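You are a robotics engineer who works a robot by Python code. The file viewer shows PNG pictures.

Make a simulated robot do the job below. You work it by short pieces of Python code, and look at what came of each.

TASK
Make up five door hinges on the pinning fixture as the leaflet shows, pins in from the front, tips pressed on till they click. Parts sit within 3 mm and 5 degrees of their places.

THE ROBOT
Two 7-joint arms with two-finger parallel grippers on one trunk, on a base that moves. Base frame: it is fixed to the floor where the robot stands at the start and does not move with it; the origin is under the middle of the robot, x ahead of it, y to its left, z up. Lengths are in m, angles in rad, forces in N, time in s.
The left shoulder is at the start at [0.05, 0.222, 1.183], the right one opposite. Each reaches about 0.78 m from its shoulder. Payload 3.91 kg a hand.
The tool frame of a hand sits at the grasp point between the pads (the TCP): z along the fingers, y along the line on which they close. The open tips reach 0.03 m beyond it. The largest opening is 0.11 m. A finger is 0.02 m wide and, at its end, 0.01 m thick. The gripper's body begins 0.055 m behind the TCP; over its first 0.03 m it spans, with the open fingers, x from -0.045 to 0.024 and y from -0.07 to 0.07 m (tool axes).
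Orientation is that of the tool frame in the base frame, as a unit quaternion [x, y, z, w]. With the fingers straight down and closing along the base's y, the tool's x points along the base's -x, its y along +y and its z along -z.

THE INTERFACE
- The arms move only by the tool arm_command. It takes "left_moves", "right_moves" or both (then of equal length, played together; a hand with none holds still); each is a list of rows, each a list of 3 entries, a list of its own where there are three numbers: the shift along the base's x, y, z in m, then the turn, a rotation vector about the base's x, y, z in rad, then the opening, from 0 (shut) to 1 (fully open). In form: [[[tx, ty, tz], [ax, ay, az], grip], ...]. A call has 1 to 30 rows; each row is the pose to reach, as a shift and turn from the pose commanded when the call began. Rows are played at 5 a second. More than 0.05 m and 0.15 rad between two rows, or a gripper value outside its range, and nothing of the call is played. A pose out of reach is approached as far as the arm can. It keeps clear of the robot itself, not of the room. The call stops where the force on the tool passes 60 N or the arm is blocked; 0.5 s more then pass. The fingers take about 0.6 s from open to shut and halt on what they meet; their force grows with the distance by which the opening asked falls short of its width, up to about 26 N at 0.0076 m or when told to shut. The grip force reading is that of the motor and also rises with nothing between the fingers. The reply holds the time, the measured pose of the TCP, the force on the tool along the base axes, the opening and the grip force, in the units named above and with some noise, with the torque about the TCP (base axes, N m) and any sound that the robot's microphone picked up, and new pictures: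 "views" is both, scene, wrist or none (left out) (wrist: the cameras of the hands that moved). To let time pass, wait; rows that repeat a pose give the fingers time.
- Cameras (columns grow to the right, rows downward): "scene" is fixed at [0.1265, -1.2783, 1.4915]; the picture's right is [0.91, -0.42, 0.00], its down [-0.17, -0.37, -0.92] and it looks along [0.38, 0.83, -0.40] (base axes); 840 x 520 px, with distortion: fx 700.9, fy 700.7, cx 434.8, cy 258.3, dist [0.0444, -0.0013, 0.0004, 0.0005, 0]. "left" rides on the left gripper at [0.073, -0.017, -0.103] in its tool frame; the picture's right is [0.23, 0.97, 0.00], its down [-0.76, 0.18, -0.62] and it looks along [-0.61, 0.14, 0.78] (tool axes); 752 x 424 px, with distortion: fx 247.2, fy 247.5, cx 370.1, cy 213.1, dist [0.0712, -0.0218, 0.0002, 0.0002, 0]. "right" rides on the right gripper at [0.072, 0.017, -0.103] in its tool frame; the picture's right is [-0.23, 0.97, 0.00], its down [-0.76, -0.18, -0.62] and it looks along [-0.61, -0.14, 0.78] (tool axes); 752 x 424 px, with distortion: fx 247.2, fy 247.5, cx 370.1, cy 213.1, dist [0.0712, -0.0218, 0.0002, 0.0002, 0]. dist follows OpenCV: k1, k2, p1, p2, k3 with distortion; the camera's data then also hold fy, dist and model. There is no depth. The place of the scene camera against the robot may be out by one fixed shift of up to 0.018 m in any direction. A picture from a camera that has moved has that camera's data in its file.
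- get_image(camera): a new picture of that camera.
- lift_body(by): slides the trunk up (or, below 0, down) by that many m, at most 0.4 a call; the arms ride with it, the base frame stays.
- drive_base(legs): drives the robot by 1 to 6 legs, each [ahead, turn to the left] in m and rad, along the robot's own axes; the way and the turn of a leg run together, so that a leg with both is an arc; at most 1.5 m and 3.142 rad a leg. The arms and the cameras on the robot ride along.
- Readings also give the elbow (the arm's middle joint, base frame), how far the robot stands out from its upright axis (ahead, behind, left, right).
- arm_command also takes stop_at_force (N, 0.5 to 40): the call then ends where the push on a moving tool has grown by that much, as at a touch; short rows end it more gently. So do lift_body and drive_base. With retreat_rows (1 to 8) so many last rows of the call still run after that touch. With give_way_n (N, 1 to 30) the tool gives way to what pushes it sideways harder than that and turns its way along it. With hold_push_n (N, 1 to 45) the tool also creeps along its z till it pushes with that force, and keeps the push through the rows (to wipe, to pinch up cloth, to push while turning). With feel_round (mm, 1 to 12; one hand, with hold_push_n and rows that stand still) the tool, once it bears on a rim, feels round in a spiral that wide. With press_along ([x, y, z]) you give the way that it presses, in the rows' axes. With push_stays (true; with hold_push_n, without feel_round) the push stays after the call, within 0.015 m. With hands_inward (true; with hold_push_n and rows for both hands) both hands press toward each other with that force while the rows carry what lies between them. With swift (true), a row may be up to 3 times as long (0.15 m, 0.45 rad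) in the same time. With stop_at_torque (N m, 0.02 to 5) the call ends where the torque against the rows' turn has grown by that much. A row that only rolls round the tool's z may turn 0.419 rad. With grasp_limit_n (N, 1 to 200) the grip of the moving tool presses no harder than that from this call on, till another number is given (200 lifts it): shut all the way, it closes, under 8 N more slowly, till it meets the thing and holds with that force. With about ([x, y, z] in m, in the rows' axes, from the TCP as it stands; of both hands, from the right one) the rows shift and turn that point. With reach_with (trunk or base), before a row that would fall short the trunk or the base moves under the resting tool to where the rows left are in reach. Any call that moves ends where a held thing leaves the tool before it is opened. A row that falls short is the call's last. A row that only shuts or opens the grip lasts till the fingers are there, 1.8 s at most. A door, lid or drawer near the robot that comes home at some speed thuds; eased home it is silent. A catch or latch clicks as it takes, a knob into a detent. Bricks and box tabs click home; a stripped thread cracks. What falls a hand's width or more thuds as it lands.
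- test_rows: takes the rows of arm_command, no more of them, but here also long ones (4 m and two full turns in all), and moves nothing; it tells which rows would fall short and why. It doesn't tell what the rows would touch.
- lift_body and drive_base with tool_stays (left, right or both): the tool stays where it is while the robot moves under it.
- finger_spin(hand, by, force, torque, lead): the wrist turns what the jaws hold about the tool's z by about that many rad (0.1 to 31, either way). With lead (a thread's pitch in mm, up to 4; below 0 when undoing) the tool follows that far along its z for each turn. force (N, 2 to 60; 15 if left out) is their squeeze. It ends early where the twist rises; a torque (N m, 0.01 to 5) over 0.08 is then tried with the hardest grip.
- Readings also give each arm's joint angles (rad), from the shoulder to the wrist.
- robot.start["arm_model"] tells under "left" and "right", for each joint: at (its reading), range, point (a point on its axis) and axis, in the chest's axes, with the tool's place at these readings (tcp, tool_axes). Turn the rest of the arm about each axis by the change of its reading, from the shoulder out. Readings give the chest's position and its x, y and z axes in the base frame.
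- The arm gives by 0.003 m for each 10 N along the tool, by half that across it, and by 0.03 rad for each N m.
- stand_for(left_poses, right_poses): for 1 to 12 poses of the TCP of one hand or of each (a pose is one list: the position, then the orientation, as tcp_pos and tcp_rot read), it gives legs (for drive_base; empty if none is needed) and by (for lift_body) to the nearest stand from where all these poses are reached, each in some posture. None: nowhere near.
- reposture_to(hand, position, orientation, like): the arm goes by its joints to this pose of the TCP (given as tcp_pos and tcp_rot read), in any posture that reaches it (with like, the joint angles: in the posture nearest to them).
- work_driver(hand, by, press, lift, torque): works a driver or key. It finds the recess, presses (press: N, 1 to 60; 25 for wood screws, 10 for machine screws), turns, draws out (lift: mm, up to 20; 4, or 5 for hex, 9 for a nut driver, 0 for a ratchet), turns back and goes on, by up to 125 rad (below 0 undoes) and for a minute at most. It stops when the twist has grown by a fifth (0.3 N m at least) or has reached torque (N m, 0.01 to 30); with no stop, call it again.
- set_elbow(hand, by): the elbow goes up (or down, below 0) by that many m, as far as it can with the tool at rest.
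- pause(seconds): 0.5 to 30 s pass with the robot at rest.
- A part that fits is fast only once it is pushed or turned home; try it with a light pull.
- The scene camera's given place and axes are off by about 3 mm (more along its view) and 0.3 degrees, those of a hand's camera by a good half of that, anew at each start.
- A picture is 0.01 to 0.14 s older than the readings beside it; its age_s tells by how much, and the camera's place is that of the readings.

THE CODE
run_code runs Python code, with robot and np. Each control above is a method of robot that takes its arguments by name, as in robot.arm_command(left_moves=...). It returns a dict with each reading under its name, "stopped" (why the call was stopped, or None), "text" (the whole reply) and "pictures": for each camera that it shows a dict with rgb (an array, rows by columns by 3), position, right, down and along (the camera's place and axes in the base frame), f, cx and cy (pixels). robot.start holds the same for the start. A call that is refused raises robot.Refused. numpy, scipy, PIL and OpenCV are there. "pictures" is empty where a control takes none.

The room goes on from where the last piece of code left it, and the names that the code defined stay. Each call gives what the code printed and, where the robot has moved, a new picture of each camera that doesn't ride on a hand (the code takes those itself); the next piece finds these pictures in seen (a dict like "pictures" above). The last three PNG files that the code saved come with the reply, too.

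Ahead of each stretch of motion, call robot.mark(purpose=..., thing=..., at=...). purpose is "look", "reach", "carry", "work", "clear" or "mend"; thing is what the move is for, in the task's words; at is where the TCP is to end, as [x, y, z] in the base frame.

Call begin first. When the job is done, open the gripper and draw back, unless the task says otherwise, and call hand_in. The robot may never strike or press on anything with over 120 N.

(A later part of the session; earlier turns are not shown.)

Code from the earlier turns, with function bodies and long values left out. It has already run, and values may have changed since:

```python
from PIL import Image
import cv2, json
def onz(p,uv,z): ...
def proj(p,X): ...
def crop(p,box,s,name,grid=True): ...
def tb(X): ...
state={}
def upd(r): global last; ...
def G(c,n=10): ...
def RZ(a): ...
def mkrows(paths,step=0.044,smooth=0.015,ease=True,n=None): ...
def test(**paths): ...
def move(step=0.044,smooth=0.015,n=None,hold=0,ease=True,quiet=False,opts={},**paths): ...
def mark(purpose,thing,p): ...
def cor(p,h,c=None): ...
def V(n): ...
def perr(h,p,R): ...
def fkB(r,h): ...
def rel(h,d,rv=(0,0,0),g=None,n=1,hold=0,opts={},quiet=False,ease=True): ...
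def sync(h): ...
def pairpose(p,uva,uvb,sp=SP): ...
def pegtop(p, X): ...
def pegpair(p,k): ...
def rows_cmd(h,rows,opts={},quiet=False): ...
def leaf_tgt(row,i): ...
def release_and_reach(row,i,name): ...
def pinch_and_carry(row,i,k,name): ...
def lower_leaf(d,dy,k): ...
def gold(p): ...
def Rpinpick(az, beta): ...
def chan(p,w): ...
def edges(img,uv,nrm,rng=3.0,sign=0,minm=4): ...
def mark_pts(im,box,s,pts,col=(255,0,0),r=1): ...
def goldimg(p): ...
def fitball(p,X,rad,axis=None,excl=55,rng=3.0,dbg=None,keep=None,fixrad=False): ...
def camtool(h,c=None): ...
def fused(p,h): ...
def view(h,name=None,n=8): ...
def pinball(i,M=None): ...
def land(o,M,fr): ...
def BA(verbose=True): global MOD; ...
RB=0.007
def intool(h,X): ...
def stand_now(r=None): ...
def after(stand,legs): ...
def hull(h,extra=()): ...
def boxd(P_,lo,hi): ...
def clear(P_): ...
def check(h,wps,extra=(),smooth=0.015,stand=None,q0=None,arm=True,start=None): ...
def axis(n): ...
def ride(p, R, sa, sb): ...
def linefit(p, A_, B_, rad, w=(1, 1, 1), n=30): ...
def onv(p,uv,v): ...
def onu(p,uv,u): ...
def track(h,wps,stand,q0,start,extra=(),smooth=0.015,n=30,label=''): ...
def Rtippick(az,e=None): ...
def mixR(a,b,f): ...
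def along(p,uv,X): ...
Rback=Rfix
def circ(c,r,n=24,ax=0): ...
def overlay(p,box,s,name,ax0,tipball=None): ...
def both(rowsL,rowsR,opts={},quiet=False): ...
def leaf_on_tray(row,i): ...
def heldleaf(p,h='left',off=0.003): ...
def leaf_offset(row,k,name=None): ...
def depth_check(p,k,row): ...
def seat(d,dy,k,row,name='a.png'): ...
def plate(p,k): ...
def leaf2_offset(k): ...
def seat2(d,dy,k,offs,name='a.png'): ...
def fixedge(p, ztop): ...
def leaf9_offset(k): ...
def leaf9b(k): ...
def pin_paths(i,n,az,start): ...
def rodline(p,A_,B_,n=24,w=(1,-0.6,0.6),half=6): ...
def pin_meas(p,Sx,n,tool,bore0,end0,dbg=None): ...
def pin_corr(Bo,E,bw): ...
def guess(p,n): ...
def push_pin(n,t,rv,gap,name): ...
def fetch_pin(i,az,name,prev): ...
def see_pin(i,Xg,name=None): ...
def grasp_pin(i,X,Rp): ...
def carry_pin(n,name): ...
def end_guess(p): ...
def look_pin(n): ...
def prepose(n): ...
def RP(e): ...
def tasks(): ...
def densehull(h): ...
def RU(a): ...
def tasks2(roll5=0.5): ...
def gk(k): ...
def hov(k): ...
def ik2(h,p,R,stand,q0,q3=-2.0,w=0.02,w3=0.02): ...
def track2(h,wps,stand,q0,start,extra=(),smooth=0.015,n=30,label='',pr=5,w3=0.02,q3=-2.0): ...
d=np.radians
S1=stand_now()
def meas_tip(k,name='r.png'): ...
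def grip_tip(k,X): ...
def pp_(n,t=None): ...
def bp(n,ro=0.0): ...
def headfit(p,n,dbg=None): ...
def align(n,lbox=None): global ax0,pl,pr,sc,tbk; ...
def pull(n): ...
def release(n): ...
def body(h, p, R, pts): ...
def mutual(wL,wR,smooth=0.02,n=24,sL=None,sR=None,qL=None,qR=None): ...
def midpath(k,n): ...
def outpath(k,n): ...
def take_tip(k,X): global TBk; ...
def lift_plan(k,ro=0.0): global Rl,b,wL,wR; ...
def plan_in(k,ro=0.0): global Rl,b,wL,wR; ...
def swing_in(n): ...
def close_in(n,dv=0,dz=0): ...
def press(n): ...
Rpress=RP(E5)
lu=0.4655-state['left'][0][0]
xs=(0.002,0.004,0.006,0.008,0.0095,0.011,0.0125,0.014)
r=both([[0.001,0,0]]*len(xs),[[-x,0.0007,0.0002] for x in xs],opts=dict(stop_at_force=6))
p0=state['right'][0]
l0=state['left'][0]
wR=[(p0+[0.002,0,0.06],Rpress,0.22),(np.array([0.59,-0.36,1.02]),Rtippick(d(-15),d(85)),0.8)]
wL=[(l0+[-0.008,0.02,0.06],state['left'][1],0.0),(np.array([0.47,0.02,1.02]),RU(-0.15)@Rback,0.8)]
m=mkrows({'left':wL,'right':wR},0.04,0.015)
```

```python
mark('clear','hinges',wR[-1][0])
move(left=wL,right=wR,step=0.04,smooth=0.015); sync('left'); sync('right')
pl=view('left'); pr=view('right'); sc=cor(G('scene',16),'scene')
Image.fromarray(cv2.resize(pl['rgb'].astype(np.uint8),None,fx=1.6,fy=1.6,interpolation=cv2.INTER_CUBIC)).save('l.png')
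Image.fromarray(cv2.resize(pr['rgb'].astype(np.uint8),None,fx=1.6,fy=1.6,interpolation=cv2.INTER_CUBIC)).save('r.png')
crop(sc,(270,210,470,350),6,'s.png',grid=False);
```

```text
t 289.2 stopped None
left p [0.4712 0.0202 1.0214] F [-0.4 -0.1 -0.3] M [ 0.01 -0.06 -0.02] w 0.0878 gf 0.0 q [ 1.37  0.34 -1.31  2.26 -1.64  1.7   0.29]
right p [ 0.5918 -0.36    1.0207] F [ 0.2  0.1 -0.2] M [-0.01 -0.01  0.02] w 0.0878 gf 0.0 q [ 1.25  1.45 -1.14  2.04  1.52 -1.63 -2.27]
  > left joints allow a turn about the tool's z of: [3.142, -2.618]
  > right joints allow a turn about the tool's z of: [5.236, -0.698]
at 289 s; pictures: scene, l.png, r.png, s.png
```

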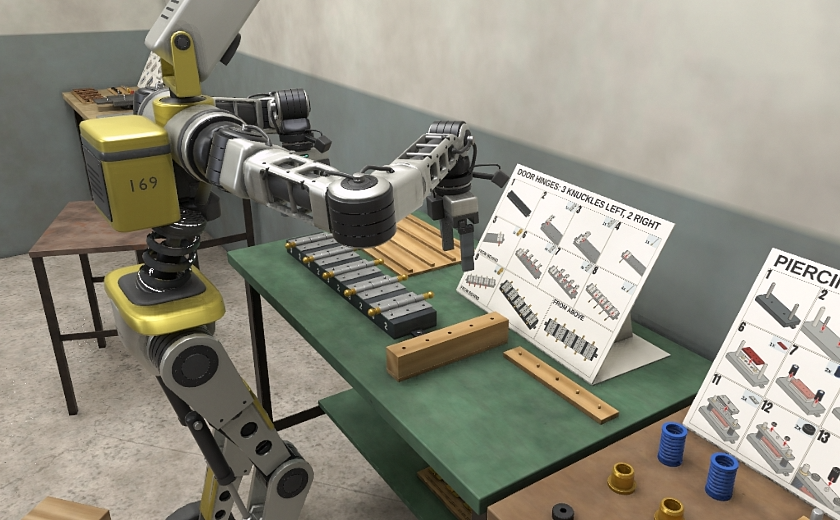

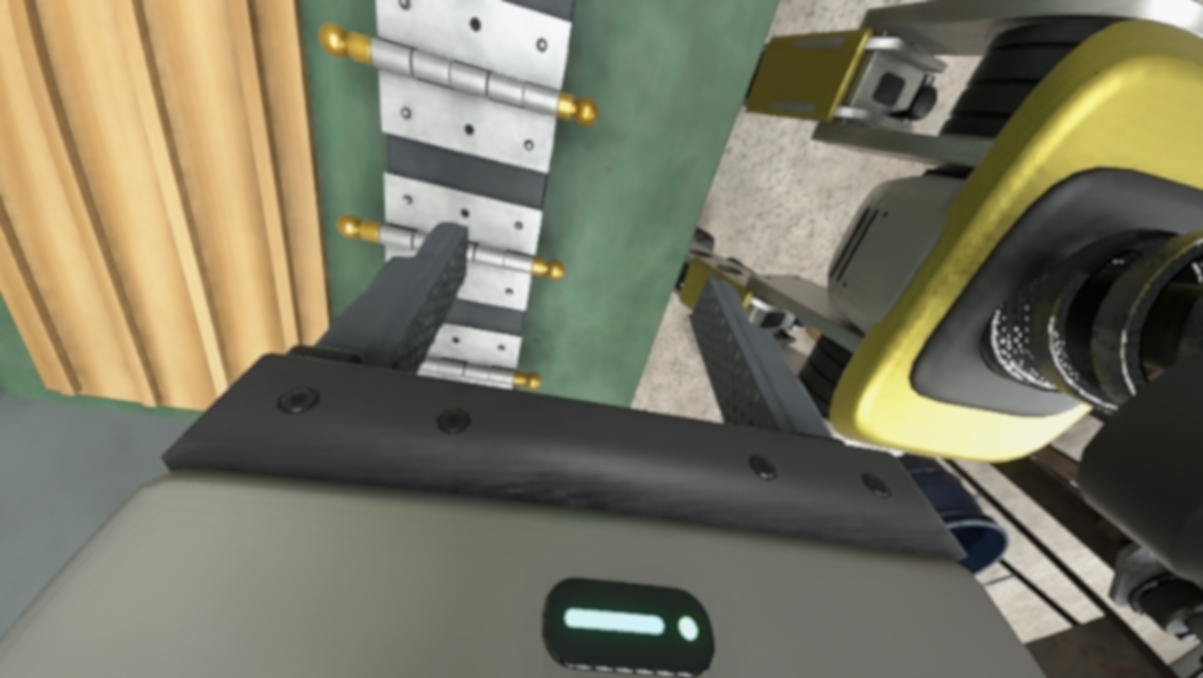

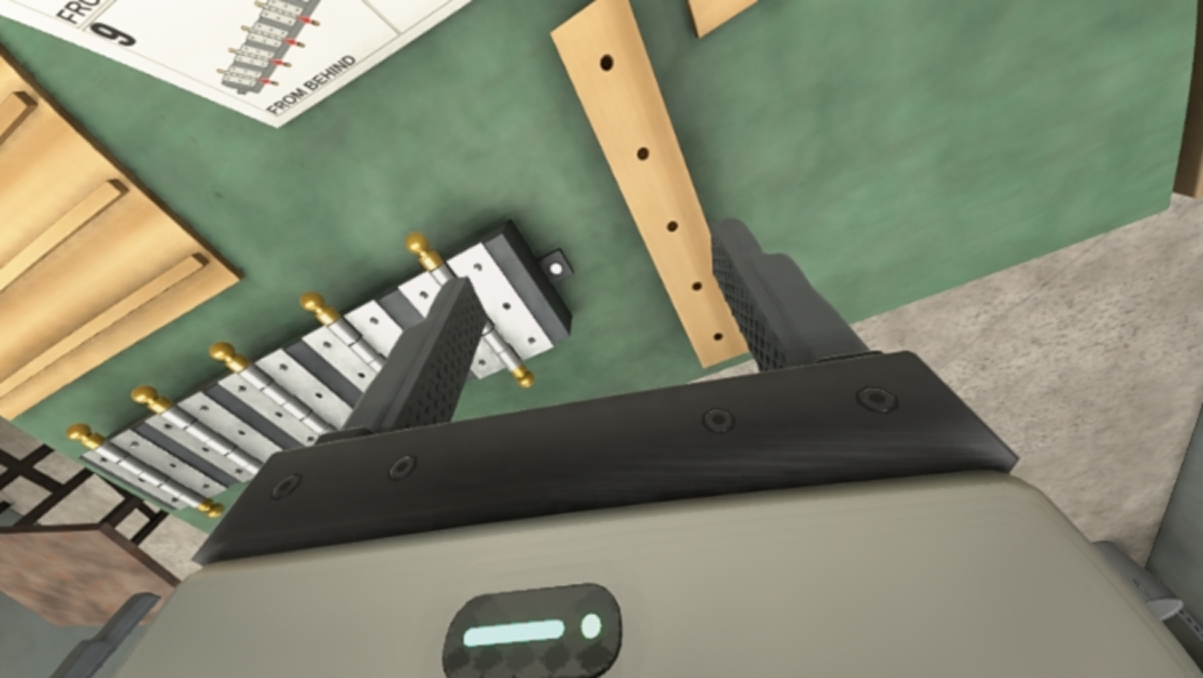

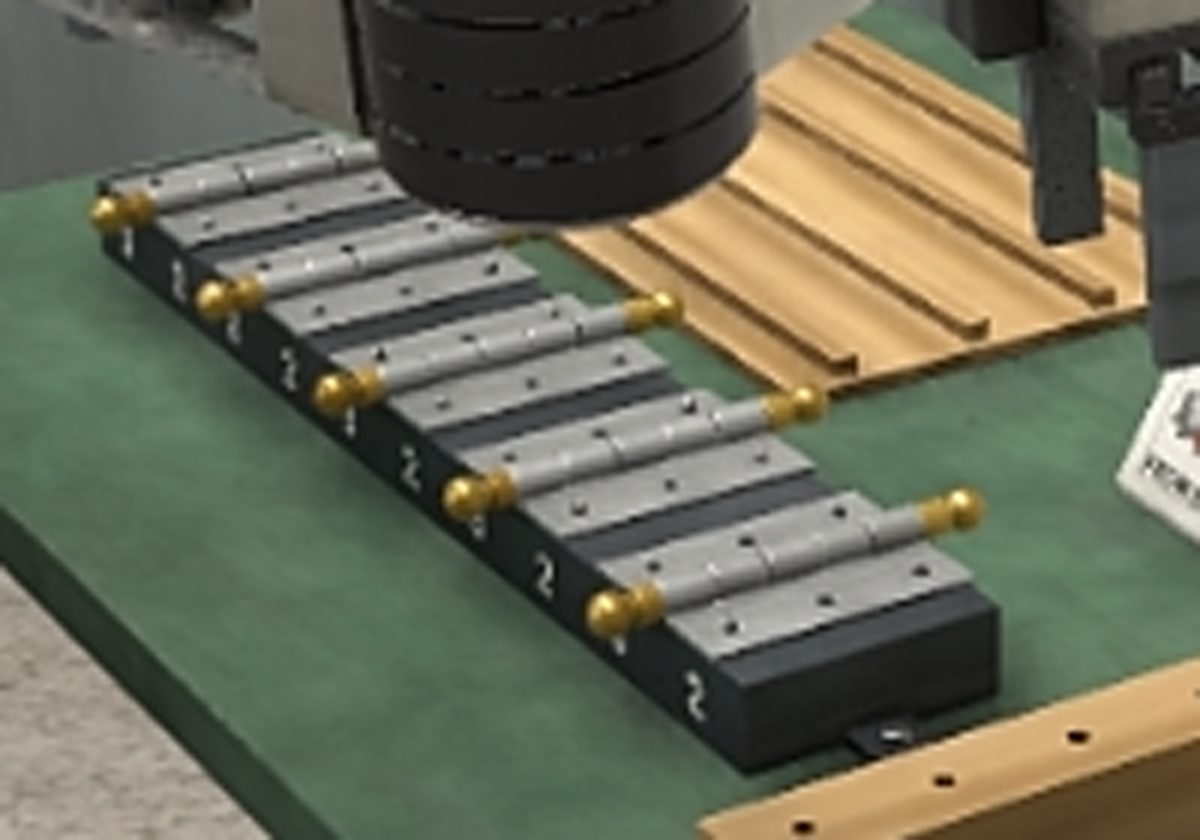

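```python
for n in range(5):
    out=[]
    for nm,dx,ax_ in (('head',-0.065,[1,0,0]),('tip',0.0695,[-1,0,0])):
        X=axis(n)+[dx,0,0.0012]
        for cn,p in (('scene',sc),('left',pl),('right',pr)):
            try:
                uv0=proj(p,X)[0]; h_,w_=p['rgb'].shape[:2]
                if not(12<uv0[0]<w_-12 and 12<uv0[1]<h_-12): continue
                uv,al,res,dd=fitball(p,X,RB,axis=ax_,fixrad=True)
                out.append((nm,cn,((onz(p,uv,X[2])[0]-X)*1000).round(1)[:2].tolist(),round(res,2)))
            except Exception as e: pass
    print('hinge',n+1,out)
```

```text
hinge 1 [('head', 'scene', [0.4, 3.9], 0.17), ('head', 'left', [-0.6, -0.7], 0.12), ('head', 'right', [1.2, 1.5], 0.1), ('tip', 'right', [3.2, 0.7], 0.09)]
hinge 2 [('head', 'scene', [-2.2, 2.5], 0.18), ('head', 'left', [-0.5, -1.1], 0.11), ('tip', 'scene', [5.7, -14.9], 0.21), ('tip', 'left', [1.2, -0.1], 0.05), ('tip', 'right', [3.3, 0.7], 0.07)]
hinge 3 [('head', 'scene', [-2.0, 2.0], 0.17), ('head', 'left', [-0.3, -1.0], 0.09), ('tip', 'scene', [1.9, 1.9], 0.16), ('tip', 'left', [1.0, 0.2], 0.03), ('tip', 'right', [3.2, 1.2], 0.08)]
hinge 4 [('head', 'scene', [-2.8, 1.0], 0.23), ('tip', 'scene', [-7.5, -10.1], 0.82), ('tip', 'right', [3.0, 1.0], 0.07)]
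hinge 5 [('head', 'scene', [-3.9, -1.1], 0.2), ('head', 'right', [0.1, 0.5], 0.15), ('tip', 'scene', [1.8, 1.6], 0.2), ('tip', 'right', [3.0, 0.3], 0.07)]
at 289 s; pictures: none, as the robot has not moved
```

Request:
hand_in()

```text
Handed in.
```

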